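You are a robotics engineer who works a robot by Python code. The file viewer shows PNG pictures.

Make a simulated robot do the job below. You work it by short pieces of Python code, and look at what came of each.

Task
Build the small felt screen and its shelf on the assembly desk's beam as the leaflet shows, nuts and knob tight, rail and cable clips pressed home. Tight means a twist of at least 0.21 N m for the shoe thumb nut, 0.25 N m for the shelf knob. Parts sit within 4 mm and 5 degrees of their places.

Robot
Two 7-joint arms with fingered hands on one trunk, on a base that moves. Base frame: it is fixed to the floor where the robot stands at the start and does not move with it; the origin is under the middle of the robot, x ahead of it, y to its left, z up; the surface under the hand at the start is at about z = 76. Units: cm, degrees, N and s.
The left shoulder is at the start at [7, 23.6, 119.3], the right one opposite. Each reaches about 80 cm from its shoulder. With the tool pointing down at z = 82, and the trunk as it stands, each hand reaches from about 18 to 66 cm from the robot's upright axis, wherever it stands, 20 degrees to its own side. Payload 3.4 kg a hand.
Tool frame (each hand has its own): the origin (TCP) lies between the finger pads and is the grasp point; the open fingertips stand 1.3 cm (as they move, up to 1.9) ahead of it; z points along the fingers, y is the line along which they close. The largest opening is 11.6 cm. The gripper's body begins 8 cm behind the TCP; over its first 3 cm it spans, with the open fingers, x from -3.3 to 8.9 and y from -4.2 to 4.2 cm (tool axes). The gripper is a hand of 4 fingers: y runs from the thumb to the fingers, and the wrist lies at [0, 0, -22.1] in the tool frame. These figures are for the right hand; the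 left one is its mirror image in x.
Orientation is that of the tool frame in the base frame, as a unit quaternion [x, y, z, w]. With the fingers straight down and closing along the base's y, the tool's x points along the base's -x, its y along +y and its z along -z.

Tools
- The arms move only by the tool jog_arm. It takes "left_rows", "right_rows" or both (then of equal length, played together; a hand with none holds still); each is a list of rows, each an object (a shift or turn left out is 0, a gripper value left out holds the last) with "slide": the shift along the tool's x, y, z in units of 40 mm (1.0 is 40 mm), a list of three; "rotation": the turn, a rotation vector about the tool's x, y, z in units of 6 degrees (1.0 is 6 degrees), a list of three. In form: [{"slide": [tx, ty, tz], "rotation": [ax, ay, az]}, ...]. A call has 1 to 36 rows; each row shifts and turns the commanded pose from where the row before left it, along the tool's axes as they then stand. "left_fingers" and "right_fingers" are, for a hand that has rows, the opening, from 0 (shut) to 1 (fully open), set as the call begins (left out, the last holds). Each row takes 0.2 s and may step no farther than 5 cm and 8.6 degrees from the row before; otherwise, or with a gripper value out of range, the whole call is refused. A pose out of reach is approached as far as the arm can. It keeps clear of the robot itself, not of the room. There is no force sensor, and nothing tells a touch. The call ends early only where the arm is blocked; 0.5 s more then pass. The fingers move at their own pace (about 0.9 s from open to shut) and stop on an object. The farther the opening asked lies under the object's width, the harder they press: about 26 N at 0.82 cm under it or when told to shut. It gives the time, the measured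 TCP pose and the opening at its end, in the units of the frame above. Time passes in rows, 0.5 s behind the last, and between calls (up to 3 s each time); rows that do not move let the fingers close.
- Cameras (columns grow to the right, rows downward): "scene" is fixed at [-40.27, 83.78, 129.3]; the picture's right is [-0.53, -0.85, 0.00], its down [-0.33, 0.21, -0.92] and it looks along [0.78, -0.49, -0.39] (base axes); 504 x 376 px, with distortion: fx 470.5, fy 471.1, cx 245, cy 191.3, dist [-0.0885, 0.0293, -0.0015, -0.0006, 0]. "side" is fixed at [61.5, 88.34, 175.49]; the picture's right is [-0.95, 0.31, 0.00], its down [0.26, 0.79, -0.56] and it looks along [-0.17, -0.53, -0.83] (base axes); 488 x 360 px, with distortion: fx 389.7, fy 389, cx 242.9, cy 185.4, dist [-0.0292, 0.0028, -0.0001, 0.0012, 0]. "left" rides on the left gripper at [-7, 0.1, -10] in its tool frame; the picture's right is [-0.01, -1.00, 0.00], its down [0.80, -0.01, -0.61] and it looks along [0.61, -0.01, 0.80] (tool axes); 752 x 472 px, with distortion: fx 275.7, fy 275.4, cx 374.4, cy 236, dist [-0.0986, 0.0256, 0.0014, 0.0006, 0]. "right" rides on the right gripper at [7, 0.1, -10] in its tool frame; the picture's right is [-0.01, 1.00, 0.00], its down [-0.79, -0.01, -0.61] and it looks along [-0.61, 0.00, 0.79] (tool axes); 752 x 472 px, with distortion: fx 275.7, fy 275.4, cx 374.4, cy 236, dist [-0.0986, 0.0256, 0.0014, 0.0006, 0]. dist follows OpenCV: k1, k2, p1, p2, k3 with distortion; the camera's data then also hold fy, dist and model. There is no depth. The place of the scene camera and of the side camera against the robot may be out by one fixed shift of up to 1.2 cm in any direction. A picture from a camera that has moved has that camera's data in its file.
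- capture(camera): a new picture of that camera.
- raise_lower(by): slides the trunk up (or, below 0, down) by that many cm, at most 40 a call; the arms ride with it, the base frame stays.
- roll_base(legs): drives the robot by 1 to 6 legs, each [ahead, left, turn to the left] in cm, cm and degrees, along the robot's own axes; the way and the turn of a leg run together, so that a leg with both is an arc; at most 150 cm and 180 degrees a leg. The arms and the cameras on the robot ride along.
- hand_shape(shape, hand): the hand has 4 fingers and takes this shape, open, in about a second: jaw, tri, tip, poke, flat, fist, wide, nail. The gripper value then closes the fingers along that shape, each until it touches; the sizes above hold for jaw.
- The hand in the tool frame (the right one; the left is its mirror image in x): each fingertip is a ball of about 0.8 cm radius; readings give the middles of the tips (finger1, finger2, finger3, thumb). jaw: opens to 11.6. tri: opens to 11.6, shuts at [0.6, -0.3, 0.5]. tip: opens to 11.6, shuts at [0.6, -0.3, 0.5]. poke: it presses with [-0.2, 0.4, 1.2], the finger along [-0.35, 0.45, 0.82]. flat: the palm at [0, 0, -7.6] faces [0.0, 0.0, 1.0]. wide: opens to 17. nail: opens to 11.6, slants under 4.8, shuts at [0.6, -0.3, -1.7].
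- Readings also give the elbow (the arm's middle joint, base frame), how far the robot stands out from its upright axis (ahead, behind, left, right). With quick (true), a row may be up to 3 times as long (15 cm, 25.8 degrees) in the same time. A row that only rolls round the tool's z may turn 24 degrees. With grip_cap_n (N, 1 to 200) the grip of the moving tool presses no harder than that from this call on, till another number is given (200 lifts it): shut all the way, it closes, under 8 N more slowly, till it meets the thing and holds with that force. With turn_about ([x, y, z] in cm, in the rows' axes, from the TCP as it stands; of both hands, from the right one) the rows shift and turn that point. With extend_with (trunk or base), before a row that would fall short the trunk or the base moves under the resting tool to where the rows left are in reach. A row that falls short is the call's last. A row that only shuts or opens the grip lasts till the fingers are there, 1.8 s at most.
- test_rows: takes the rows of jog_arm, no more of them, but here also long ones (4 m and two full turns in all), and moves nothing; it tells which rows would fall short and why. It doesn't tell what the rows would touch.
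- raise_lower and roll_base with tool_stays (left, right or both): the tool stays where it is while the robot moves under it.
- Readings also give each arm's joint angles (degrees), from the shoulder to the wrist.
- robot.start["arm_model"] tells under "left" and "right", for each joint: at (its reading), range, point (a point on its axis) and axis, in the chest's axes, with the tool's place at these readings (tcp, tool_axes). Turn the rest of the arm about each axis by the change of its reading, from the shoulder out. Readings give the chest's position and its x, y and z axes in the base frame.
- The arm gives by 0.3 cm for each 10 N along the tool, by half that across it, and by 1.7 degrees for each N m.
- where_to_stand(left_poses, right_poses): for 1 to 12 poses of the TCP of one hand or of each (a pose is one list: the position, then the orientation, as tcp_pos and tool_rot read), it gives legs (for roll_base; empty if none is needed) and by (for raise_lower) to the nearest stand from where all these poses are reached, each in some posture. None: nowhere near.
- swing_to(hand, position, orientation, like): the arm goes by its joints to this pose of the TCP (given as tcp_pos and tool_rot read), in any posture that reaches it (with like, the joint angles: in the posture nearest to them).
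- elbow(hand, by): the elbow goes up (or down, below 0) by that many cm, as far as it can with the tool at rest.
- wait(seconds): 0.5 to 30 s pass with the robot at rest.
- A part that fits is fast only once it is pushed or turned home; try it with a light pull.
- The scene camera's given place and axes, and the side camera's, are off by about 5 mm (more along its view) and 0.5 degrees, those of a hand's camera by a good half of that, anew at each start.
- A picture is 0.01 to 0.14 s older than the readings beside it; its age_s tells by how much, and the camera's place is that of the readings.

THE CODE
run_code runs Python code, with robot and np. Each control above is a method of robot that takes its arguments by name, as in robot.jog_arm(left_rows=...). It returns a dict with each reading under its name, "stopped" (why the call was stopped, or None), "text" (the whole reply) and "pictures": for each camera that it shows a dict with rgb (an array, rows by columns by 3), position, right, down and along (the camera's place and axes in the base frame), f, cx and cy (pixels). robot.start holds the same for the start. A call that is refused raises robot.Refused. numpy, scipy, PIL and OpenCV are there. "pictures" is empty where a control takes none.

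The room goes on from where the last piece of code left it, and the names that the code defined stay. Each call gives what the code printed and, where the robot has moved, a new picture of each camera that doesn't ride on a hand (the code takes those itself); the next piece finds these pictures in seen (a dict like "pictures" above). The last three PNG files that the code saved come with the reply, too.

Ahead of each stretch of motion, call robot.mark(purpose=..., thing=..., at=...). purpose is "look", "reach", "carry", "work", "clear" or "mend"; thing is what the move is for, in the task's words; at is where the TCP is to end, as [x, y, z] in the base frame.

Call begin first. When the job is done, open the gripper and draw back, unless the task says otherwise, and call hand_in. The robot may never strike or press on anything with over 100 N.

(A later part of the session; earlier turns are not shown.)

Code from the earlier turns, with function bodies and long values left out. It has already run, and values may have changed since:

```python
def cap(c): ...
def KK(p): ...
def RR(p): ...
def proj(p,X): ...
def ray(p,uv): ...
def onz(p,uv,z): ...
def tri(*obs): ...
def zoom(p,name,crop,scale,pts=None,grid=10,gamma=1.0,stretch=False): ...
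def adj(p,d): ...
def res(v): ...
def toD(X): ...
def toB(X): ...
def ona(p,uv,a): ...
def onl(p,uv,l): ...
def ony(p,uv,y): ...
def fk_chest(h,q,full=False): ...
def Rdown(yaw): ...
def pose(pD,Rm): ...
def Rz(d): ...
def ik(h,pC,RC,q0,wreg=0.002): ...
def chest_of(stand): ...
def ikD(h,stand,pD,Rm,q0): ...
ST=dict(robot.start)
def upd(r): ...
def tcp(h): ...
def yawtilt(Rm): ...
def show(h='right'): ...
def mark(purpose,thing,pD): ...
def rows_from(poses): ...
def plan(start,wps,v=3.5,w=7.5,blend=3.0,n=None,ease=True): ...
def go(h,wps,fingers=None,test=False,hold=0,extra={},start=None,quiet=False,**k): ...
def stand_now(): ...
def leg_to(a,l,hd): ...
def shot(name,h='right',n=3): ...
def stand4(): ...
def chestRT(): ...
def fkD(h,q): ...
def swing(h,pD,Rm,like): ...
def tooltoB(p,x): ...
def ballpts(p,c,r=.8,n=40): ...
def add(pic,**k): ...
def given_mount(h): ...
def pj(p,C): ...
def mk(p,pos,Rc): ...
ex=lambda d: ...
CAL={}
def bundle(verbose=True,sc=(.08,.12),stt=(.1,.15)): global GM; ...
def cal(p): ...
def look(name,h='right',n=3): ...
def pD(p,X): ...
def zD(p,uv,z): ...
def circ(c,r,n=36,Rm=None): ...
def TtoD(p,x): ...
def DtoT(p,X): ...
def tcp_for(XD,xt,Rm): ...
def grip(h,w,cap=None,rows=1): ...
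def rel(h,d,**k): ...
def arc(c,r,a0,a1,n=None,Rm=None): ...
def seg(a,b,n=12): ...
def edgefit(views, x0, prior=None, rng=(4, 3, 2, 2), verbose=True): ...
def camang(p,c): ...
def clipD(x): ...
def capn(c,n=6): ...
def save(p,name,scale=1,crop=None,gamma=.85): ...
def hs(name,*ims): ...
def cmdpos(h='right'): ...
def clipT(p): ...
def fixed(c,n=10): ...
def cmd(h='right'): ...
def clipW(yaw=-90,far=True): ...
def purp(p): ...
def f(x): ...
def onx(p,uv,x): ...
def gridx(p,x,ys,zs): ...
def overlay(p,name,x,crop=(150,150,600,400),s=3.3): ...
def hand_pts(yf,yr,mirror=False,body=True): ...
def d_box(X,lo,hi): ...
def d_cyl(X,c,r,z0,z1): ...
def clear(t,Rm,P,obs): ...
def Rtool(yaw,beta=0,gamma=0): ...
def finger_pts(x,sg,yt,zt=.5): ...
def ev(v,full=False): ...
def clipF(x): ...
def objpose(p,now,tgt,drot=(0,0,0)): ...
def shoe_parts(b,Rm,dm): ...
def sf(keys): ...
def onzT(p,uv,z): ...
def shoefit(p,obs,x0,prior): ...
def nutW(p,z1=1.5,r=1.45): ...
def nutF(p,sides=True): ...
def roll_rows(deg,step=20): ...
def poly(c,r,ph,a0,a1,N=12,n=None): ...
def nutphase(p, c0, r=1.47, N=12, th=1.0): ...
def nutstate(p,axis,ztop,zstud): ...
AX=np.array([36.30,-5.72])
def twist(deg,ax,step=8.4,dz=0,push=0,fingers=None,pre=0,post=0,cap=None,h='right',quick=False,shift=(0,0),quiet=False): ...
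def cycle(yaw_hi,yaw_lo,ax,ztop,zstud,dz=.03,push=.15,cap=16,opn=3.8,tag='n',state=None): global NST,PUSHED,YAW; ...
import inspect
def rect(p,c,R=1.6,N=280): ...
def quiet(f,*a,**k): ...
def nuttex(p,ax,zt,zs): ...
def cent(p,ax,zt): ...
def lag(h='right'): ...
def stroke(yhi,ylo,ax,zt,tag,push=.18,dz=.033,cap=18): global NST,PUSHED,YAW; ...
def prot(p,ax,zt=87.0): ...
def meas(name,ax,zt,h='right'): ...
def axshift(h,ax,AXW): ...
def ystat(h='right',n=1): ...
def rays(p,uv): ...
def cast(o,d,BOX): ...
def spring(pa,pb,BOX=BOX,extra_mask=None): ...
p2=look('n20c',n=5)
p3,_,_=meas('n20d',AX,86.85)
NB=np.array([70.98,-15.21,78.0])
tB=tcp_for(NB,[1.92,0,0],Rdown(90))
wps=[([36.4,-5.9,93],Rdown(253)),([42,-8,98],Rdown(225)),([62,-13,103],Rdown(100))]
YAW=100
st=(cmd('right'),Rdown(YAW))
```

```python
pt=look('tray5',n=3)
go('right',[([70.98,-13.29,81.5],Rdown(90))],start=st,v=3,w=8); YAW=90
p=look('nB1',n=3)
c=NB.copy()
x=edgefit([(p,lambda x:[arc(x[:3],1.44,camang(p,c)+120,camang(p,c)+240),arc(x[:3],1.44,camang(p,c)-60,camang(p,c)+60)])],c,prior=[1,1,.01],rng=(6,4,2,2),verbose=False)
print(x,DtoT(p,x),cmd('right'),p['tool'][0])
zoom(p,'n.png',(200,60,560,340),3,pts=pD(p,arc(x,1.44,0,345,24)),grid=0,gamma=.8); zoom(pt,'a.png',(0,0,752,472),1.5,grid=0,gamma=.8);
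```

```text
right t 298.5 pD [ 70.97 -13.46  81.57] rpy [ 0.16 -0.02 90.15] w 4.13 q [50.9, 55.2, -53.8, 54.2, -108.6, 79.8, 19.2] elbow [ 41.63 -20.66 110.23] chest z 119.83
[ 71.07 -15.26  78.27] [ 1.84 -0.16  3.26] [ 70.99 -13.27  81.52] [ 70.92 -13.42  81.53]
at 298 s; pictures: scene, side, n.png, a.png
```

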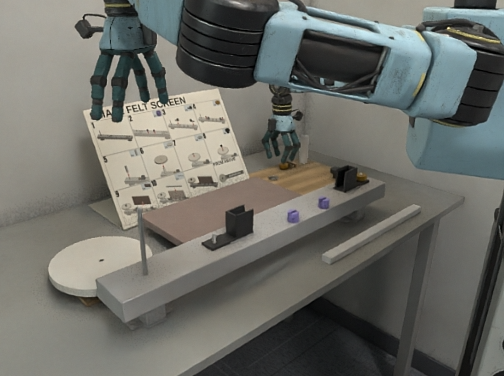

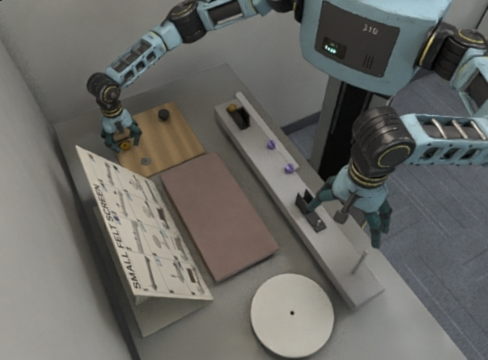

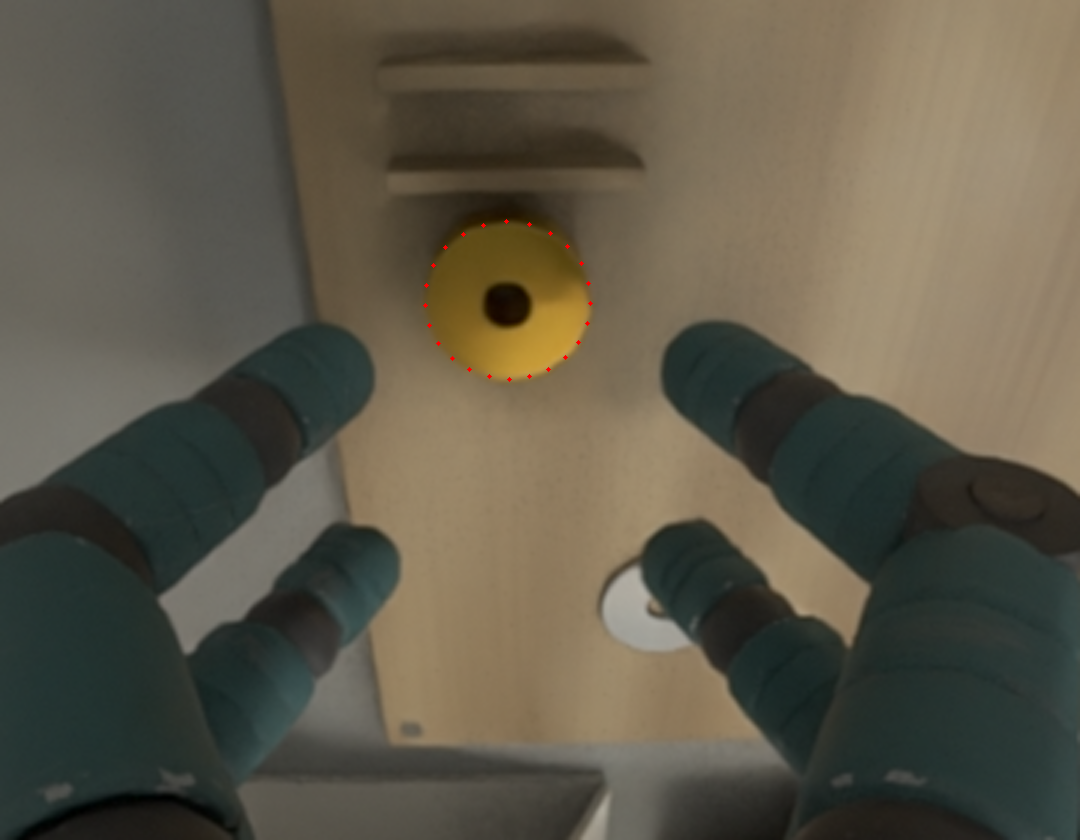

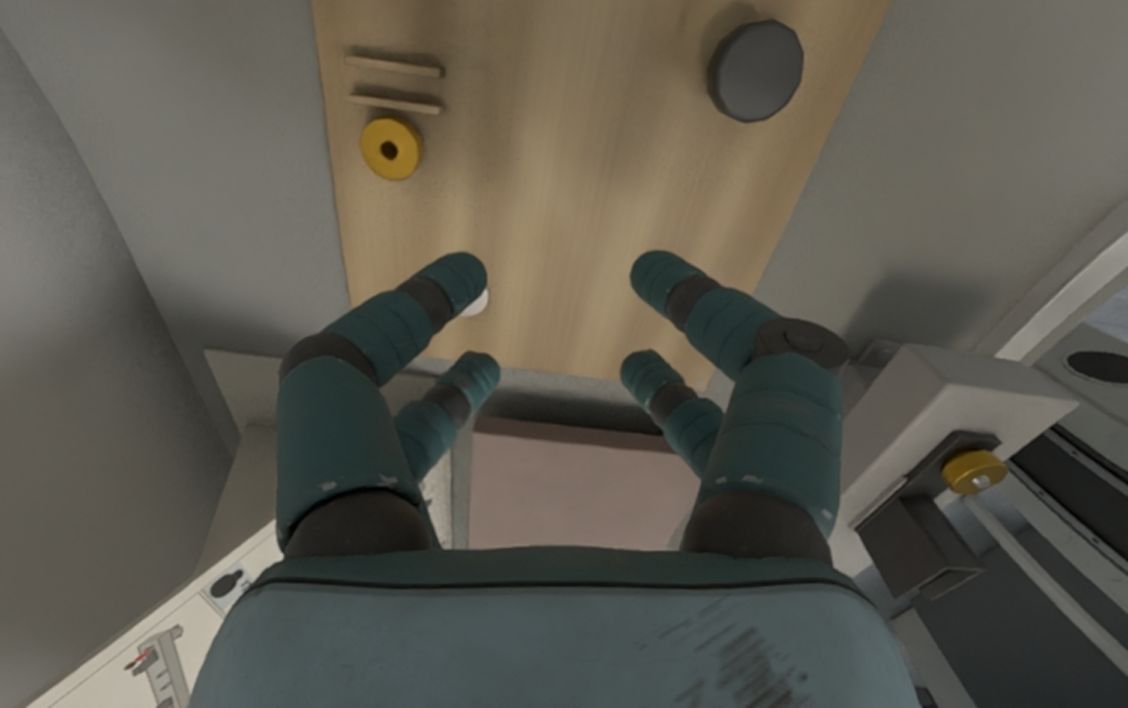

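```python
h0=zD(p,[200+507/3,60+305/3],78.0); print(h0, zD(pt,[389/1.5,150/1.5],78.0))
st=(cmd('right'),Rdown(90))
go('right',[([71.05,-13.22,78.15],Rdown(90))],start=st,v=1.3,w=8)
p=look('nB2',n=2)
x=edgefit([(p,lambda x:[arc(x[:3],1.44,camang(p,c)+120,camang(p,c)+240),arc(x[:3],1.44,camang(p,c)-60,camang(p,c)+60)])],c,prior=[1,1,.01],rng=(6,4,2,2),verbose=False); print(x,DtoT(p,x))
if abs(DtoT(p,x)[0]-1.92)<.25 and abs(DtoT(p,x)[1])<.35:
    grip('right',1.8,cap=14,rows=4)
    mark('carry','thumb nut (left shoe)',[36.33,43.4,90.5])
    st=(cmd('right'),Rdown(90))
    go('right',[([71.05,-13.22,82],Rdown(90)),([62,-8,90],Rdown(90)),([50,0,98],Rdown(80))],start=st,v=3,w=8); YAW=80
    p2=look('nB3',n=3)
    hs('n.png',*[zoom(q,None,(290,110,460,280),4,grid=0,gamma=.7) for q in (p,p2)])
```

```text
[ 71.07 -15.11  78.  ] [ 71.04 -15.14  78.  ]
right t 299.9 pD [ 71.22 -13.28  78.12] rpy [-0.07  0.09 90.06] w 4.14 q [50.3, 50.7, -54.8, 46.7, -109.5, 75.4, 16.4] elbow [ 42.14 -19.05 108.86] chest z 119.84
[ 71.01 -15.18  78.13] [ 1.96  0.13 -0.02]
t 301.0 width 2.42 [[1.89, 1.89, 0.48], [-1.89, 0.63, -0.08], [-1.85, -0.54, -0.02], [1.92, -2.02, 0.4]]
right t 304.4 pD [50.04 -0.06 98.06] rpy [-0.24 -0.08 79.92] w 2.37 q [49.5, 75.3, -45.7, 126.6, -95.2, 99.3, 82.7] elbow [ 37.92 -27.66 115.57] chest z 119.83
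at 304 s; pictures: scene, side, n.png
```

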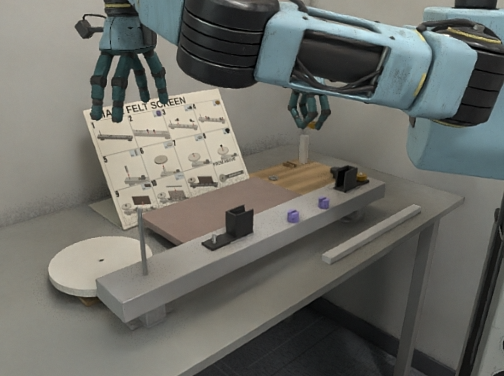

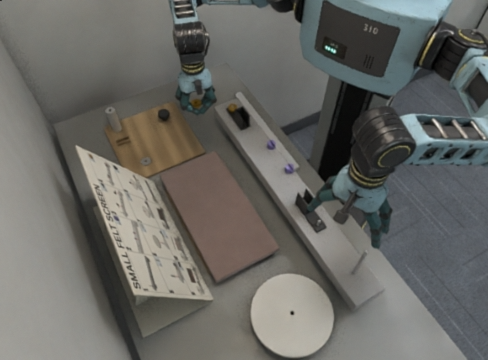

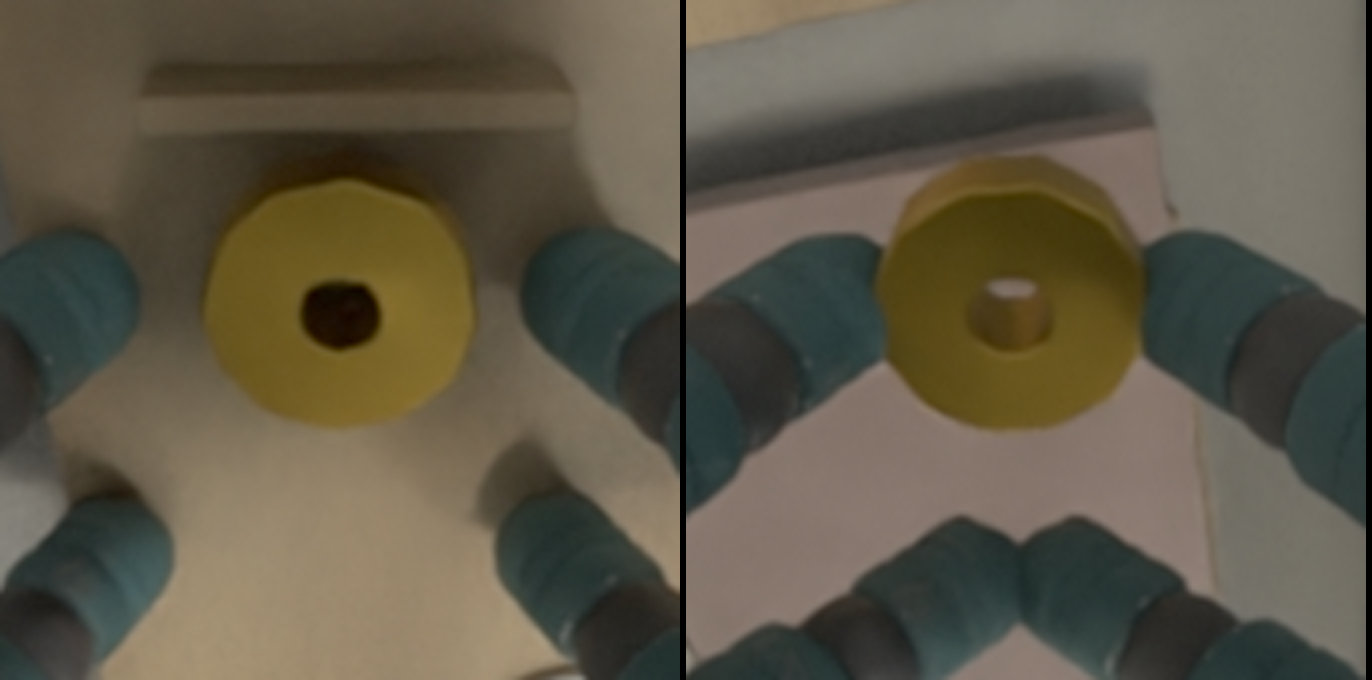

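```python
for S in [(7,20,45,120),(6,18,41,120),(6,22,40,120),(5,20,36,120)]:
    print(S)
    for nm,pt_,yw in [('studL',[36.3,43.4,87.1],142),('studL',[36.3,43.4,87.1],38),('post',[36.35,56.3,107],90),('post',[36.35,56.3,93],90),('sleeve',[70.9,-24.5,84.5],90),('washer',[67.25,-6.8,78],90),('knob',[54.8,-21.3,79],90)]:
        q0=[75,20,-75,85,-105,95,100] if nm in('studL','post') else [50,80,-55,50,-105,80,0]
        q,e,el=ikD('right',S,np.array(pt_,float),Rdown(yw),q0); print('  ',nm,yw,np.round(q),np.round(e,2),np.round(el))
```

```text
(7, 20, 45, 120)
   studL 142 [  68.   28.  -88.  110. -111.   89.   75.] 0.0 [ 52.  18. 111.]
   studL 38 [  46.   23.  -65.  110. -127.  106.  170.] 0.0 [ 48.  16. 103.]
   post 90 [ 88.   1. -70.  73. -98. 108. 116.] 0.0 [ 46.  29. 120.]
   post 90 [  74.    4.  -79.   76. -108.   96.  115.] 0.0 [ 46.  28. 113.]
   sleeve 90 [  51.  100. -105.   47.  -44.   59.  -22.] 0.0 [ 47. -13. 121.]
   washer 90 [ 37. 101. -88.  86. -73.  42.  23.] 0.0 [ 47. -12. 122.]
   knob 90 [  71.  128. -124.   94.  -76.   41.    0.] 0.0 [ 34. -19. 124.]
(6, 18, 41, 120)
   studL 142 [  69.   20.  -88.  100. -110.   89.   69.] 0.0 [ 50.  16. 111.]
   studL 38 [  58.   18.  -76.  100. -119.   98.  169.] 0.0 [ 48.  15. 107.]
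   post 90 [  91.   -9.  -71.   57. -100.  106.  106.] 0.0 [ 42.  27. 121.]
   post 90 [  76.   -7.  -79.   60. -108.   94.  106.] 0.0 [ 42.  26. 114.]
   sleeve 90 [ 40.  95. -84.  50. -55.  61. -13.] 0.0 [ 45. -16. 120.]
   washer 90 [ 34.  94. -76.  84. -81.  49.  28.] 0.0 [ 45. -15. 120.]
   knob 90 [  55.  118. -113.   97.  -72.   36.    7.] 0.0 [ 36. -21. 125.]
(6, 22, 40, 120)
   studL 142 [  69.   26.  -88.  109. -110.   89.   72.] 0.0 [ 51.  17. 111.]
   studL 38 [  54.   24.  -74.  109. -121.  100.  170.] 0.0 [ 48.  16. 105.]
   post 90 [ 88.  -2. -71.  72. -98. 108. 113.] 0.0 [ 45.  28. 120.]
   post 90 [  74.    1.  -79.   75. -108.   96.  112.] 0.0 [ 45.  27. 113.]
   sleeve 90 [ 27.  88. -71.  34. -52.  66. -23.] 0.0 [ 46. -11. 117.]
   washer 90 [ 34.  95. -78.  80. -76.  48.  21.] 0.0 [ 45. -12. 120.]
   knob 90 [  63.  118. -118.   89.  -69.   40.   -3.] 0.0 [ 35. -18. 124.]
(5, 20, 36, 120)
   studL 142 [  70.   17.  -88.   99. -110.   89.   66.] 0.0 [ 48.  15. 111.]
   studL 38 [  59.   16.  -77.   99. -119.   97.  166.] 0.0 [ 46.  15. 107.]
   post 90 [  91.  -12.  -71.   56. -100.  106.  103.] 0.0 [ 40.  27. 121.]
   post 90 [  76.  -10.  -80.   59. -108.   93.  103.] 0.0 [ 41.  26. 114.]
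   sleeve 90 [ 32.  82. -56.  36. -74.  71. -15.] 0.0 [ 44. -14. 116.]
   washer 90 [ 33.  86. -67.  77. -86.  56.  25.] 0.0 [ 43. -15. 117.]
   knob 90 [  48.  111. -104.   92.  -69.   38.    4.] 0.0 [ 35. -20. 124.]
at 304 s; pictures: none, as the robot has not moved
```

```python
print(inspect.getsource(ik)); am=robot.start['arm_model']['right']; print(am if not isinstance(am,dict) else {k:(v if k!='joints' else [j['range'] for j in v]) for k,v in am.items()})
p=CAL['nB3']; c0=TtoD(p,[1.95,0,0.05])
x=edgefit([(p,nutF(p))],np.r_[c0,0,0],prior=[1,1,.15,10,10],rng=(6,4,2,2)); print(DtoT(p,x[:3]))
zoom(p,'n.png',(320,130,430,250),8,pts=pD(p,np.vstack(nutF(p)(x))),grid=0,gamma=.7);
```

```text
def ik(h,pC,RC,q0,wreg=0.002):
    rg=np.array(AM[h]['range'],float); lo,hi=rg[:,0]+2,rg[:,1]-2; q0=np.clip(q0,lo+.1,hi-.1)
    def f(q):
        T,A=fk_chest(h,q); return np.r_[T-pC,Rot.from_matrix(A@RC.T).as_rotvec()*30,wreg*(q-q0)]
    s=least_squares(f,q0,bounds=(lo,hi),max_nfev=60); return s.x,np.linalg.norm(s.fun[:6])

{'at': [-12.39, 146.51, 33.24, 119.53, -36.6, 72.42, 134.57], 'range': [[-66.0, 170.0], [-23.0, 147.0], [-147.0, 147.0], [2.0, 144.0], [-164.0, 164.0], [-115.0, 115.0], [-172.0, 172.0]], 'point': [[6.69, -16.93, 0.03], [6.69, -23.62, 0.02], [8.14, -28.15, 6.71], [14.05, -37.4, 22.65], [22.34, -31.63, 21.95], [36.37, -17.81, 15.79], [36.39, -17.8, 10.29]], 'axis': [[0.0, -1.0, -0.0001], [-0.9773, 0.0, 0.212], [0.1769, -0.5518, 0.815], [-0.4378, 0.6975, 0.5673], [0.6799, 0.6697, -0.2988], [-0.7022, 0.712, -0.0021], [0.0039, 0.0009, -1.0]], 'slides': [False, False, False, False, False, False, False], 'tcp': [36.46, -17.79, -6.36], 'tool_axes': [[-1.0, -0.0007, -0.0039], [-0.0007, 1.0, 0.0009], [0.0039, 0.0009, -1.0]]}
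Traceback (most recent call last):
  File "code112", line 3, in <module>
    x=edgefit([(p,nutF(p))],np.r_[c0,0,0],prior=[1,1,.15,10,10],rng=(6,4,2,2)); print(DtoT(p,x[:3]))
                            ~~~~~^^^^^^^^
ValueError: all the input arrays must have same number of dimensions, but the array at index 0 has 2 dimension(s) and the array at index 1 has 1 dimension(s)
at 304 s; pictures: none, as the robot has not moved
```

```python
p=CAL['nB3']; c0=TtoD(p,[1.95,0,0.05])[0]
x=edgefit([(p,nutF(p))],np.r_[c0,0,0],prior=[1,1,.15,10,10],rng=(6,4,2,2)); print(DtoT(p,x[:3]))
zoom(p,'n.png',(320,130,430,250),6,pts=pD(p,np.vstack(nutF(p)(x))),grid=0,gamma=.7);
qL=np.array(ST['left_joint angles'])
for S in [(7,22,42,120),(6,24,38,120),(5,25,32,120),(7,26,40,118),(6,23,35,118)]:
    print(S)
    for h,nm,pt_,yw in [('right','studL',[36.3,43.4,87.1],142),('right','studL',[36.3,43.4,87.1],40),('right','post',[36.35,58.2,107],90),('right','sleeve',[70.9,-22.6,84.5],90),('right','washer',[67.25,-4.9,78],90),('right','knob',[54.8,-21.3,79],90),
        ('right','disc',[53.3,45.8,79.5],90),('right','discP',[36.35,45.7,101],90),('left','disc',[53.3,67.1,79.5],90),('left','discP',[36.35,67,101],90),('left','discP2',[36.35,67,95],90)]:
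        q0=qL if h=='left' else ([70,25,-80,95,-110,95,100] if nm in('studL','post','disc','discP') else [50,80,-55,50,-105,80,0])
        q,e,el=ikD(h,S,np.array(pt_,float),Rdown(yw),q0); print('  ',h,nm,yw,np.round(q),np.round(e,2),np.round(el))
```

```text
Traceback (most recent call last):
  File "code113", line 2, in <module>
    x=edgefit([(p,nutF(p))],np.r_[c0,0,0],prior=[1,1,.15,10,10],rng=(6,4,2,2)); print(DtoT(p,x[:3]))
  File "code21", line 27, in edgefit
    s_=least_squares(res,x,loss='cauchy',f_scale=1.5);x=s_.x
  File "code21", line 24, in res
    r=[((pD(p,np.vstack(fn(x)))-t)*N).sum(1)*w/.4 for (p,fn),(t,N,w) in zip(views,tg)]
         ~~~~~~~~~~~~~~~~~~~~~~^~
ValueError: operands could not be broadcast together with shapes (72,2) (70,2)
at 304 s; pictures: none, as the robot has not moved
```

```python
def arc(c,r,a0,a1,n=None,Rm=None):
    n=n or max(4,int(abs(a1-a0)/6+1e-3)); a=np.radians(np.linspace(a0,a1,n)); d=np.c_[r*np.cos(a),r*np.sin(a),0*a]
    return np.array(c,float)+(d if Rm is None else d@Rm.T)
x=edgefit([(p,nutF(p))],np.r_[c0,0,0],prior=[1,1,.15,10,10],rng=(6,4,2,2)); print(DtoT(p,x[:3]))
zoom(p,'n.png',(320,130,430,250),6,pts=pD(p,np.vstack(nutF(p)(x))),grid=0,gamma=.7);
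qL=np.array(ST['left_joint angles'])
for S in [(7,22,42,120),(6,24,38,120),(5,25,32,120),(7,26,40,118),(6,23,35,118)]:
    print(S)
    for h,nm,pt_,yw in [('right','studL',[36.3,43.4,87.1],142),('right','studL',[36.3,43.4,87.1],40),('right','post',[36.35,58.2,107],90),('right','sleeve',[70.9,-22.6,84.5],90),('right','washer',[67.25,-4.9,78],90),('right','knob',[54.8,-21.3,79],90),
        ('right','disc',[53.3,45.8,79.5],90),('right','discP',[36.35,45.7,101],90),('left','disc',[53.3,67.1,79.5],90),('left','discP',[36.35,67,101],90),('left','discP2',[36.35,67,95],90)]:
        q0=qL if h=='left' else ([70,25,-80,95,-110,95,100] if nm in('studL','post','disc','discP') else [50,80,-55,50,-105,80,0])
        q,e,el=ikD(h,S,np.array(pt_,float),Rdown(yw),q0); print('  ',h,nm,yw,np.round(q),np.round(e,2),np.round(el))
```

```text
fit [49.689, -1.927, 98.129, -0.999, 0.912] sd [0.006, 0.012, 0.027, 0.426, 0.541] med px 0.17
[ 1.89 -0.04 -0.01]
(7, 22, 42, 120)
   right studL 142 [  67.   27.  -88.  112. -112.   90.   74.] 0.0 [ 52.  17. 110.]
   right studL 40 [  51.   25.  -72.  112. -123.  102.  170.] 0.0 [ 49.  16. 104.]
   right post 90 [ 88.  -4. -70.  69. -99. 108. 113.] 0.0 [ 45.  30. 120.]
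   right sleeve 90 [ 43.  97. -93.  48. -48.  60. -19.] 0.0 [ 46. -12. 120.]
   right washer 90 [ 36.  98. -82.  86. -77.  45.  25.] 0.0 [ 46. -12. 121.]
   right knob 90 [  69.  124. -122.   91.  -73.   41.   -3.] 0.0 [ 34. -18. 123.]
   right disc 90 [  61.   29.  -82.   78. -113.   79.   92.] 0.0 [ 52.  16. 108.]
   right discP 90 [ 77.  21. -72. 110. -97. 107. 128.] 0.0 [ 52.  21. 115.]
   left disc 90 [ 71. -13. -89.  11. -99.  68. -16.] 5.19 [ 21.  54. 112.]
   left discP 90 [ 90.  33. -85.  85. -90.  95.  10.] 0.0 [  6.  70. 120.]
   left discP2 90 [ 84.  33. -87.  85. -95.  89.  10.] 0.0 [  6.  70. 118.]
(6, 24, 38, 120)
   right studL 142 [  68.   27.  -88.  112. -111.   90.   71.] 0.0 [ 51.  17. 110.]
   right studL 40 [  55.   25.  -76.  112. -120.   99.  168.] 0.0 [ 48.  16. 106.]
   right post 90 [ 88.  -5. -70.  70. -99. 108. 111.] 0.0 [ 44.  30. 120.]
   right sleeve 90 [ 27.  86. -62.  33. -61.  68. -21.] 0.0 [ 45. -10. 117.]
   right washer 90 [ 34.  92. -74.  79. -79.  51.  22.] 0.0 [ 44. -11. 119.]
   right knob 90 [  62.  116. -117.   85.  -66.   41.   -6.] 0.0 [ 34. -16. 123.]
   right disc 90 [  62.   26.  -82.   76. -113.   79.   88.] 0.0 [ 50.  16. 108.]
   right discP 90 [ 77.  20. -72. 110. -97. 107. 125.] 0.0 [ 51.  20. 115.]
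   left disc 90 [ 71. -11. -90.  11. -98.  69. -14.] 4.01 [ 21.  56. 112.]
   left discP 90 [ 90.  37. -85.  91. -90.  95.  16.] 0.0 [  6.  72. 120.]
   left discP2 90 [ 84.  37. -87.  91. -95.  90.  16.] 0.0 [  6.  72. 118.]
(5, 25, 32, 120)
   right studL 142 [  68.   22.  -89.  108. -111.   90.   66.] 0.0 [ 48.  15. 110.]
   right studL 40 [  57.   20.  -77.  108. -120.   99.  163.] 0.0 [ 46.  15. 106.]
   right post 90 [  89.  -12.  -70.   63. -100.  107.  105.] 0.0 [ 41.  29. 121.]
   right sleeve 90 [ 53.  67. -53.  12. -95.  77. -28.] 0.43 [ 46.  -6. 114.]
   right washer 90 [ 33.  81. -63.  72. -89.  60.  20.] 0.0 [ 41. -11. 115.]
   right knob 90 [  47.  106. -101.   82.  -63.   42.   -6.] 0.0 [ 34. -17. 123.]
   right disc 90 [  63.   17.  -83.   67. -113.   79.   82.] 0.0 [ 47.  17. 108.]
   right discP 90 [ 77.  15. -73. 106. -98. 106. 119.] 0.0 [ 48.  19. 115.]
   left disc 90 [ 71.  -7. -87.  11. -99.  70. -13.] 2.48 [ 23.  57. 112.]
   left discP 90 [ 90.  45. -85.  97. -89.  95.  20.] 0.0 [  7.  75. 120.]
   left discP2 90 [ 83.  45. -87.  97. -95.  89.  20.] 0.0 [  7.  75. 118.]
(7, 26, 40, 118)
   right studL 142 [  68.   32.  -87.  121. -110.   92.   76.] 0.0 [ 53.  18. 109.]
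   right studL 40 [  47.   28.  -67.  121. -123.  107.  170.] 0.0 [ 49.  17. 102.]
   right post 90 [ 89.   1. -68.  79. -96. 111. 117.] 0.0 [ 47.  32. 119.]
   right sleeve 90 [ 33.  91. -80.  33. -48.  67. -27.] 0.0 [ 46.  -8. 116.]
   right washer 90 [ 39. 100. -83.  83. -74.  48.  18.] 0.0 [ 44.  -9. 120.]
   right knob 90 [  74.  125. -120.   85.  -73.   49.   -9.] 0.0 [ 32. -15. 120.]
   right disc 90 [  62.   35.  -81.   88. -113.   82.   93.] 0.0 [ 52.  16. 107.]
   right discP 90 [ 78.  25. -70. 117. -93. 108. 130.] 0.0 [ 53.  22. 114.]
   left disc 90 [ 73. -15. -91.  11. -97.  72. -13.] 2.95 [ 22.  57. 111.]
   left discP 90 [ 92.  35. -84.  93. -87.  97.  19.] 0.0 [  7.  74. 119.]
   left discP2 90 [ 86.  35. -86.  94. -93.  92.  19.] 0.0 [  7.  74. 116.]
(6, 23, 35, 118)
   right studL 142 [  70.   21.  -86.  108. -109.   92.   69.] 0.0 [ 50.  16. 109.]
   right studL 40 [  58.   19.  -76.  108. -118.  101.  167.] 0.0 [ 48.  16. 105.]
   right post 90 [ 92. -13. -69.  59. -99. 108. 105.] 0.0 [ 41.  30. 120.]
   right sleeve 90 [ 36.  87. -62.  41. -72.  71. -14.] 0.0 [ 43. -13. 116.]
   right washer 90 [ 36.  89. -69.  82. -85.  57.  26.] 0.0 [ 43. -13. 116.]
   right knob 90 [  55.  115. -106.   91.  -70.   43.   -1.] 0.0 [ 33. -18. 123.]
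   right disc 90 [  65.   20.  -82.   71. -112.   82.   86.] 0.0 [ 49.  16. 107.]
   right discP 90 [ 80.  14. -71. 104. -96. 108. 122.] 0.0 [ 49.  20. 114.]
   left disc 90 [ 73.  -8. -89.  11. -97.  72. -15.] 2.8 [ 23.  56. 111.]
   left discP 90 [ 92.  43. -84.  93. -88.  97.  15.] 0.0 [  7.  72. 119.]
   left discP2 90 [ 86.  43. -86.  94. -93.  91.  15.] 0.0 [  6.  72. 117.]
at 304 s; pictures: n.png
```

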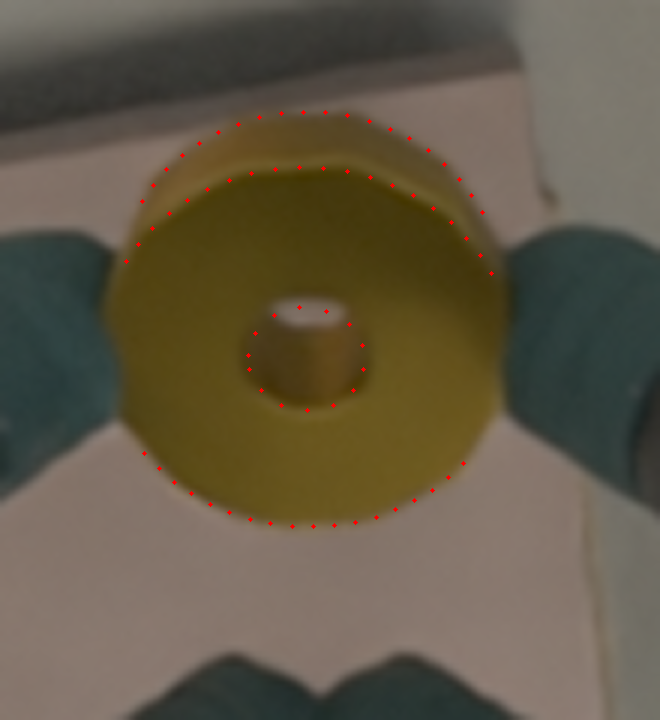

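```python
for S in [(7.5,26,30,116),(7.5,26,30,120),(8,25,31,118)]:
    print(S)
    for h,nm,pt_,yw in [('right','studL',[36.3,43.4,87.1],142),('right','studL',[36.3,43.4,87.1],38),('right','post',[36.35,58.2,107],90),('right','sleeve',[70.9,-22.6,84.5],90),('right','washer',[67.25,-4.9,78],90),('right','knob',[54.8,-21.3,79],90),
        ('right','disc',[53.3,45.8,79.5],90),('right','discP',[36.35,45.7,101],90),('left','disc',[53.3,67.1,79.5],90),('left','discP',[36.35,67,101],90)]:
        q0=qL if h=='left' else ([70,25,-80,95,-110,95,100] if nm in('studL','post','disc','discP') else [50,80,-55,50,-105,80,0])
        q,e,el=ikD(h,S,np.array(pt_,float),Rdown(yw),q0); print('  ',h,nm,yw,np.round(q),np.round(e,2),np.round(el))
print(leg_to(8,25,31),ST['stands out'])
s=fixed('side'); zoom(s,'a.png',(200,0,488,300),3.5,grid=0,gamma=.7,pts=pD(s,[[22,l,76.1] for l in range(-30,80,10)]+[[3.07,10.05,z] for z in range(0,120,10)]));
```

```text
(7.5, 26, 30, 116)
   right studL 142 [  71.   19.  -86.  113. -107.   95.   70.] 0.0 [ 50.  16. 108.]
   right studL 38 [  58.   17.  -75.  113. -117.  105.  170.] 0.0 [ 48.  16. 102.]
   right post 90 [ 94. -15. -68.  63. -97. 111. 108.] 0.0 [ 42.  30. 119.]
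   right sleeve 90 [ 42.  82. -54.  39. -85.  78. -16.] 0.0 [ 43. -12. 113.]
   right washer 90 [ 38.  88. -65.  83. -88.  63.  24.] 0.0 [ 41. -13. 114.]
   right knob 90 [  54.  114. -100.   90.  -71.   48.   -3.] 0.0 [ 32. -17. 121.]
   right disc 90 [  66.   19.  -82.   78. -112.   85.   88.] 0.0 [ 50.  16. 105.]
   right discP 90 [ 82.  11. -70. 107. -93. 110. 124.] 0.0 [ 50.  20. 113.]
   left disc 90 [ 75.   9. -90.  37. -97.  77.  -0.] 0.0 [ 24.  64. 109.]
   left discP 90 [ 95.  52. -84. 106. -84.  99.  24.] 0.0 [  8.  76. 118.]
(7.5, 26, 30, 120)
   right studL 142 [  68.   19.  -90.  110. -112.   90.   69.] 0.0 [ 50.  16. 110.]
   right studL 38 [  55.   17.  -78.  110. -122.  101.  168.] 0.0 [ 47.  15. 105.]
   right post 90 [ 89. -14. -70.  67. -99. 108. 109.] 0.0 [ 43.  30. 120.]
   right sleeve 90 [ 39.  76. -50.  31. -87.  75. -20.] 0.0 [ 44. -10. 114.]
   right washer 90 [ 34.  83. -65.  78. -89.  59.  23.] 0.0 [ 42. -12. 116.]
   right knob 90 [  48.  108. -102.   85.  -66.   41.   -5.] 0.0 [ 34. -17. 123.]
   right disc 90 [  63.   17.  -84.   73. -114.   80.   86.] 0.0 [ 49.  16. 108.]
   right discP 90 [ 77.  12. -74. 108. -98. 107. 123.] 0.0 [ 50.  20. 115.]
   left disc 90 [ 71.   2. -91.  24. -97.  72.  -7.] 0.0 [ 25.  61. 111.]
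   left discP 90 [ 90.  53. -85. 107. -88.  95.  24.] 0.0 [  8.  77. 120.]
(8, 25, 31, 118)
   right studL 142 [  70.   18.  -88.  110. -110.   93.   71.] 0.0 [ 50.  16. 109.]
   right studL 38 [  57.   16.  -77.  110. -119.  103.  170.] 0.0 [ 48.  16. 104.]
   right post 90 [ 91. -16. -69.  63. -98. 109. 108.] 0.0 [ 43.  30. 120.]
   right sleeve 90 [ 37.  85. -59.  44. -77.  72. -14.] 0.0 [ 43. -13. 115.]
   right washer 90 [ 36.  88. -67.  83. -88.  59.  26.] 0.0 [ 43. -14. 116.]
   right knob 90 [  52.  113. -103.   91.  -70.   43.   -2.] 0.0 [ 33. -18. 123.]
   right disc 90 [  64.   18.  -83.   75. -113.   83.   88.] 0.0 [ 50.  16. 107.]
   right discP 90 [ 79.  10. -72. 106. -96. 108. 124.] 0.0 [ 50.  20. 114.]
   left disc 90 [ 73.   4. -90.  29. -97.  75.  -5.] 0.0 [ 25.  62. 110.]
   left discP 90 [ 93.  53. -85. 105. -86.  97.  22.] 0.0 [  7.  76. 119.]
[11.4452307905933, 10.817204144692568, 5.274135892568616] [63.8, 26.3, 44.5, 56.7]
at 304 s; pictures: a.png
```

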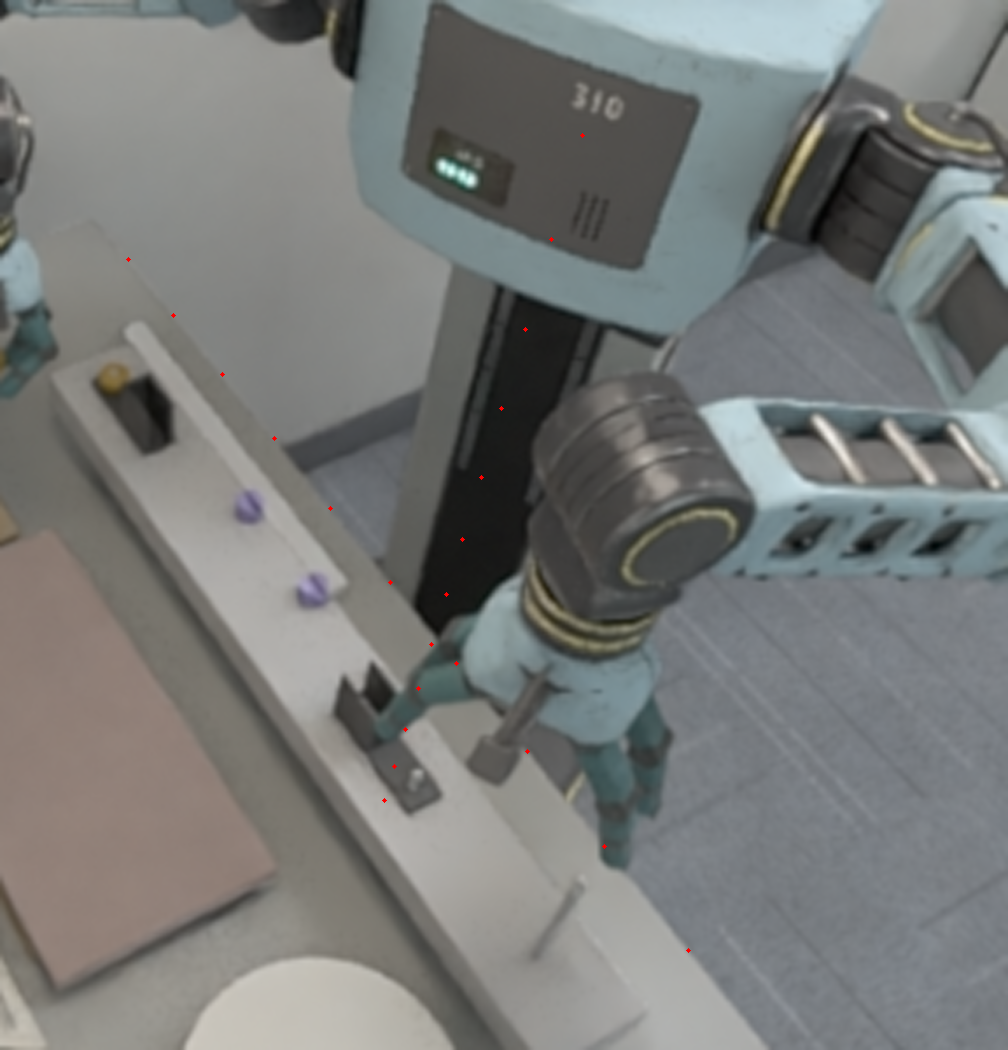

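```python
SL=np.array([36.33,41.43]); Rm=Rdown(142); tH=tcp_for(np.r_[SL,90.2],[1.9,-.04,0],Rm)
mark('carry','thumb nut (left shoe)',tH)
r=upd(robot.roll_base(legs=[leg_to(8,26,30)])); print(r['stopped'],stand4()); show('right'); show('left')
t,R0=tcp('right'); st=(cmd('right'),R0); print(st[0],yawtilt(R0))
go('right',[([40,43,96],Rdown(130)),(tH+[0,0,2.5],Rm),(tH,Rm)],start=st,v=3,w=8,test=True)
```

```text
None (np.float64(7.552280663090916), np.float64(25.81436531828554), np.float64(29.725864107431384), 119.96)
right t 306.3 pD [55.49 19.48 98.08] rpy [ 0.16 -0.01 84.38] w 2.37 q [49.6, 75.1, -45.7, 126.3, -94.9, 99.5, 82.6] elbow [ 45.7   -9.25 115.63] chest z 119.96
left t 306.3 pD [ 44.16  71.39 112.02] rpy [-0.03  0.25 29.99] w 11.58 q [101.1, 36.6, -80.6, 75.6, -85.0, 107.6, -49.4] elbow [ 15.01  73.89 124.65] chest z 119.96
[55.37 19.38 98.15] [ 0.16 -0.01 84.38]
every row is in reach
right fingertips at the last pose, as now bent (base frame): [[26.9, 45.9, 89.8], [24.1, 48.8, 90.3], [24.6, 49.8, 90.3], [28.7, 49.4, 89.8]]
at 306 s; pictures: scene, side
```

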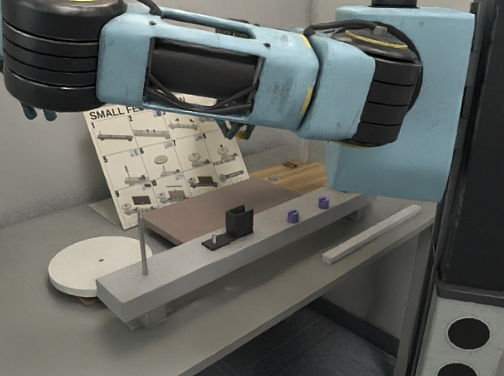

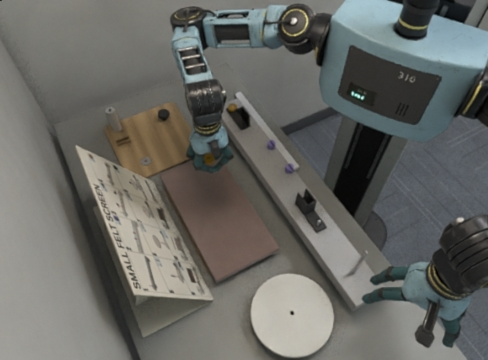

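```python
st=(cmd('right'),Rdown(84.2))
go('right',[([41,41,97],Rdown(128)),(tH+[0,0,3.6],Rm)],start=st,v=3,w=8); YAW=142
p=look('sL1',n=4)
c0=TtoD(p,[1.89,-.04,0])[0]; x=edgefit([(p,nutF(p))],np.r_[c0,0,0],prior=[1,1,.1,5,5],rng=(4,3,2,2)); print('nut',x,DtoT(p,x[:3]))
zoom(p,'n.png',(270,60,480,270),5,pts=pD(p,np.vstack([circ([36.33,41.43,87.15],.3,12),circ([36.33,41.43,85.3],.4,12)])),grid=10,gamma=.7);
```

```text
right t 310.1 pD [34.55 42.63 93.81] rpy [  0.11   0.03 141.95] w 2.37 q [73.9, 18.2, -83.9, 118.2, -103.1, 97.9, 76.3] elbow [ 50.64  16.76 112.5 ] chest z 119.58
fit [36.118, 41.516, 93.909, -1.531, -0.398] sd [0.01, 0.009, 0.024, 0.592, 0.52] med px 0.22
nut [36.12 41.52 93.91 -1.53 -0.4 ] [ 1.92 -0.05 -0.1 ]
at 310 s; pictures: scene, side, n.png
```

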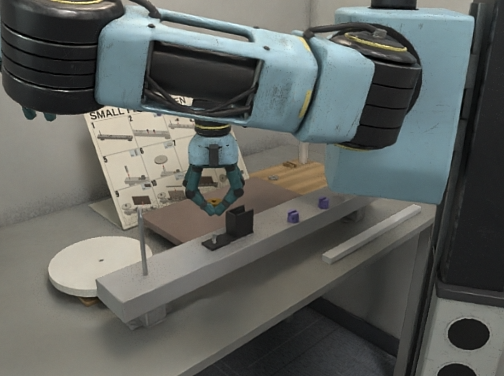

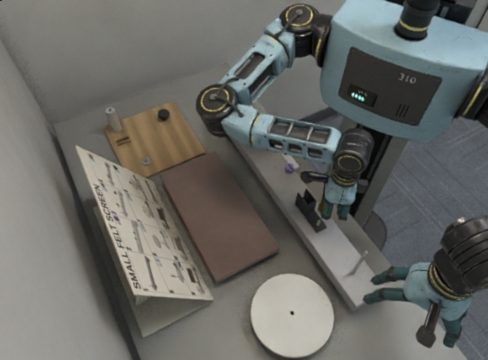

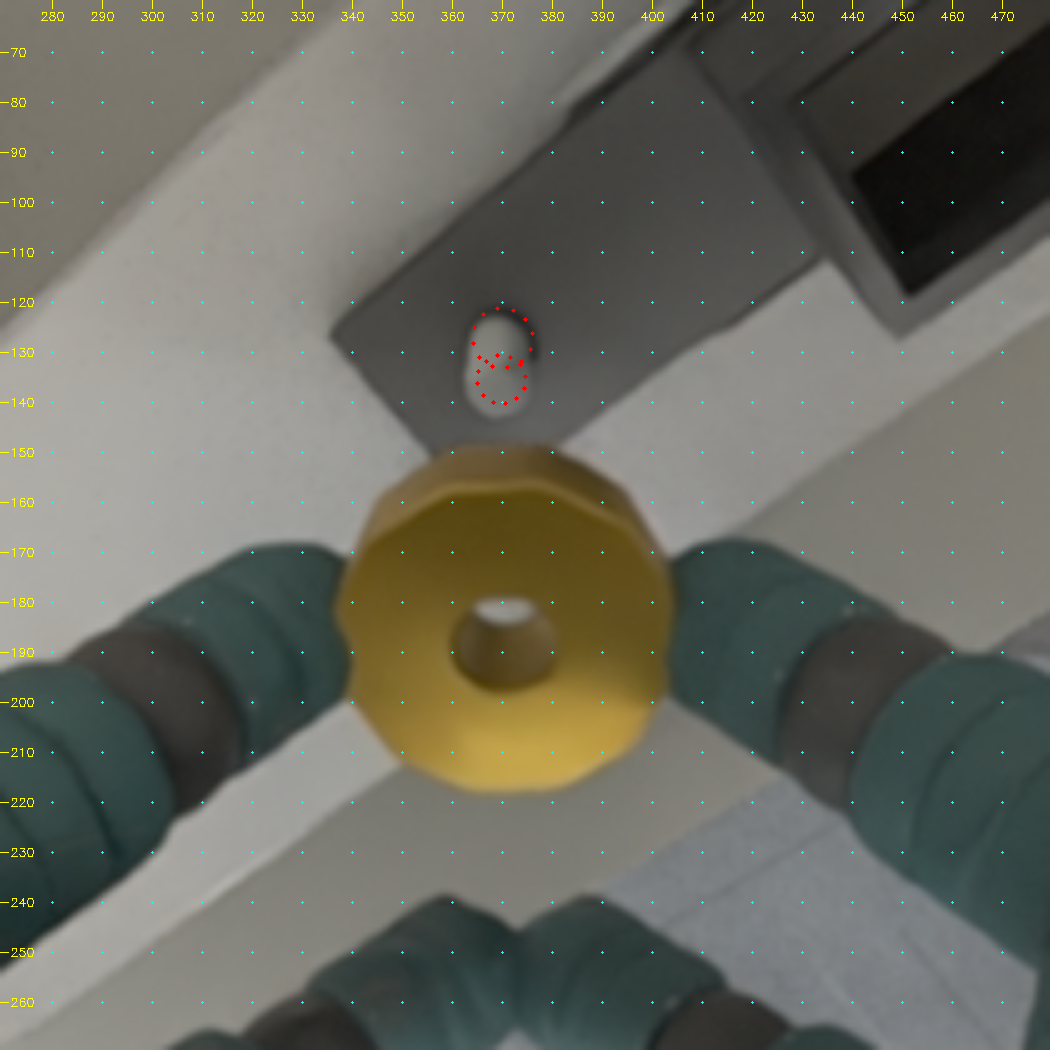

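```python
def studF(p,r=.39,z0=85.3,z1=87.05):
    def f(x):
        an=camang(p,np.r_[x[:2],z1]); b=np.r_[x[:2],z1]; d=lambda a:np.array([np.cos(np.radians(a)),np.sin(np.radians(a)),0])*r
        return [arc(b,r,an+95,an+265,16)]+[np.linspace(b+d(an+s),b+d(an+s)+[0,0,z0-z1],10) for s in(88,-88)]+[arc(np.r_[x[:2],z0],r,an-80,an+80,12)]
    return f
s=edgefit([(p,studF(p))],[36.3,41.45],rng=(3,2,1.5)); 
zoom(p,'n.png',(345,105,395,155),14,pts=pD(p,np.vstack(studF(p)(s))),grid=10,gamma=.7);
print('tool',p['tool'][0],'cmd',cmd('right'),'nut-stud',x[:2]-s)
```

```text
fit [36.276, 41.547] sd [0.007, 0.007] med px 0.14
tool [34.58 42.66 93.82] cmd [34.71 42.54 93.85] nut-stud [-0.16 -0.03]
at 310 s; pictures: scene, side, n.png
```

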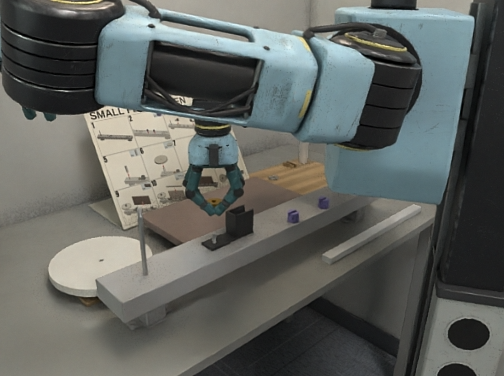

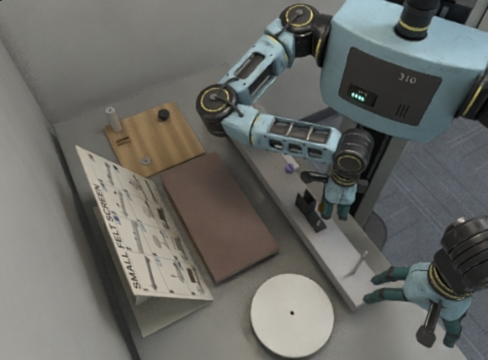

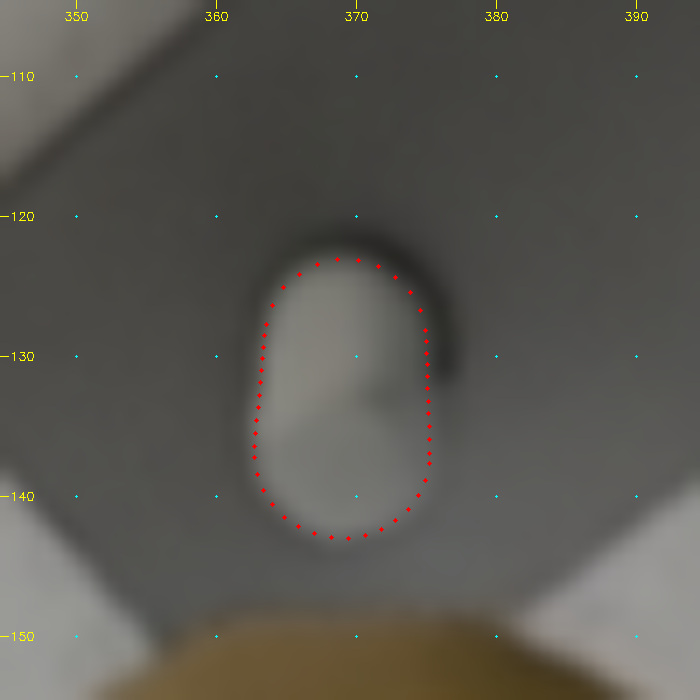

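```python
SL=s.copy(); want=p['tool'][0][:2]+(SL-x[:2])+[0,.03]; print(want)
st=(cmd('right'),Rm)
go('right',[([34.80,42.66,89.1],Rm)],start=st,v=1.4,w=8)
p2=look('sL2',n=4); c0=TtoD(p2,[1.9,-.04,-.05])[0]; x2=edgefit([(p2,nutF(p2))],np.r_[c0,0,0],prior=[1,1,.1,5,5],rng=(4,3,2,2)); print('nut',x2,DtoT(p2,x2[:3]),'tool',p2['tool'][0],'err',p2['tool'][0][:2]-want, x2[:2]-SL)
def tabF(p):
    def f(x):
        R_=Rz(x[2]); o=np.array([x[0],x[1],0]); L=lambda a,b:o+np.linspace(a,b,14)@R_.T
        return [L([1.6,-3.6,85.3],[1.6,-2.0,85.3]),L([-1.6,-3.6,85.3],[-1.6,-1.2,85.3]),L([-1.35,-3.95,90.05],[1.35,-3.95,90.05]),L([1.42,-4.1,90.05],[1.42,-7,90.05]),L([-1.42,-4.1,90.05],[-1.42,-7,90.05])]
    return f
for q in (p,p2): t_=edgefit([(q,tabF(q))],[36.31,41.45,0],prior=[1,1,1],rng=(4,3,2,2))
zoom(p2,'n.png',(270,20,560,270),4,pts=pD(p2,np.vstack(tabF(p2)(t_))),grid=0,gamma=.6);
```

```text
[34.74 42.72]
right t 311.9 pD [34.73 42.51 89.01] rpy [  0.11   0.03 141.95] w 2.37 q [70.0, 18.8, -89.2, 115.9, -109.4, 93.1, 74.5] elbow [ 50.54  16.29 110.48] chest z 119.58
fit [36.198, 41.392, 89.108, 2.307, 1.04] sd [0.01, 0.008, 0.025, 0.564, 0.596] med px 0.23
nut [36.2  41.39 89.11  2.31  1.04] [ 1.95 -0.03 -0.06] tool [34.65 42.57 89.06] err [-0.09 -0.15] [-0.08 -0.16]
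fit [36.204, 41.544, 0.069] sd [0.014, 0.008, 0.159] med px 0.23
fit [36.125, 41.486, 0.477] sd [0.011, 0.007, 0.132] med px 0.25
at 312 s; pictures: scene, side, n.png
```

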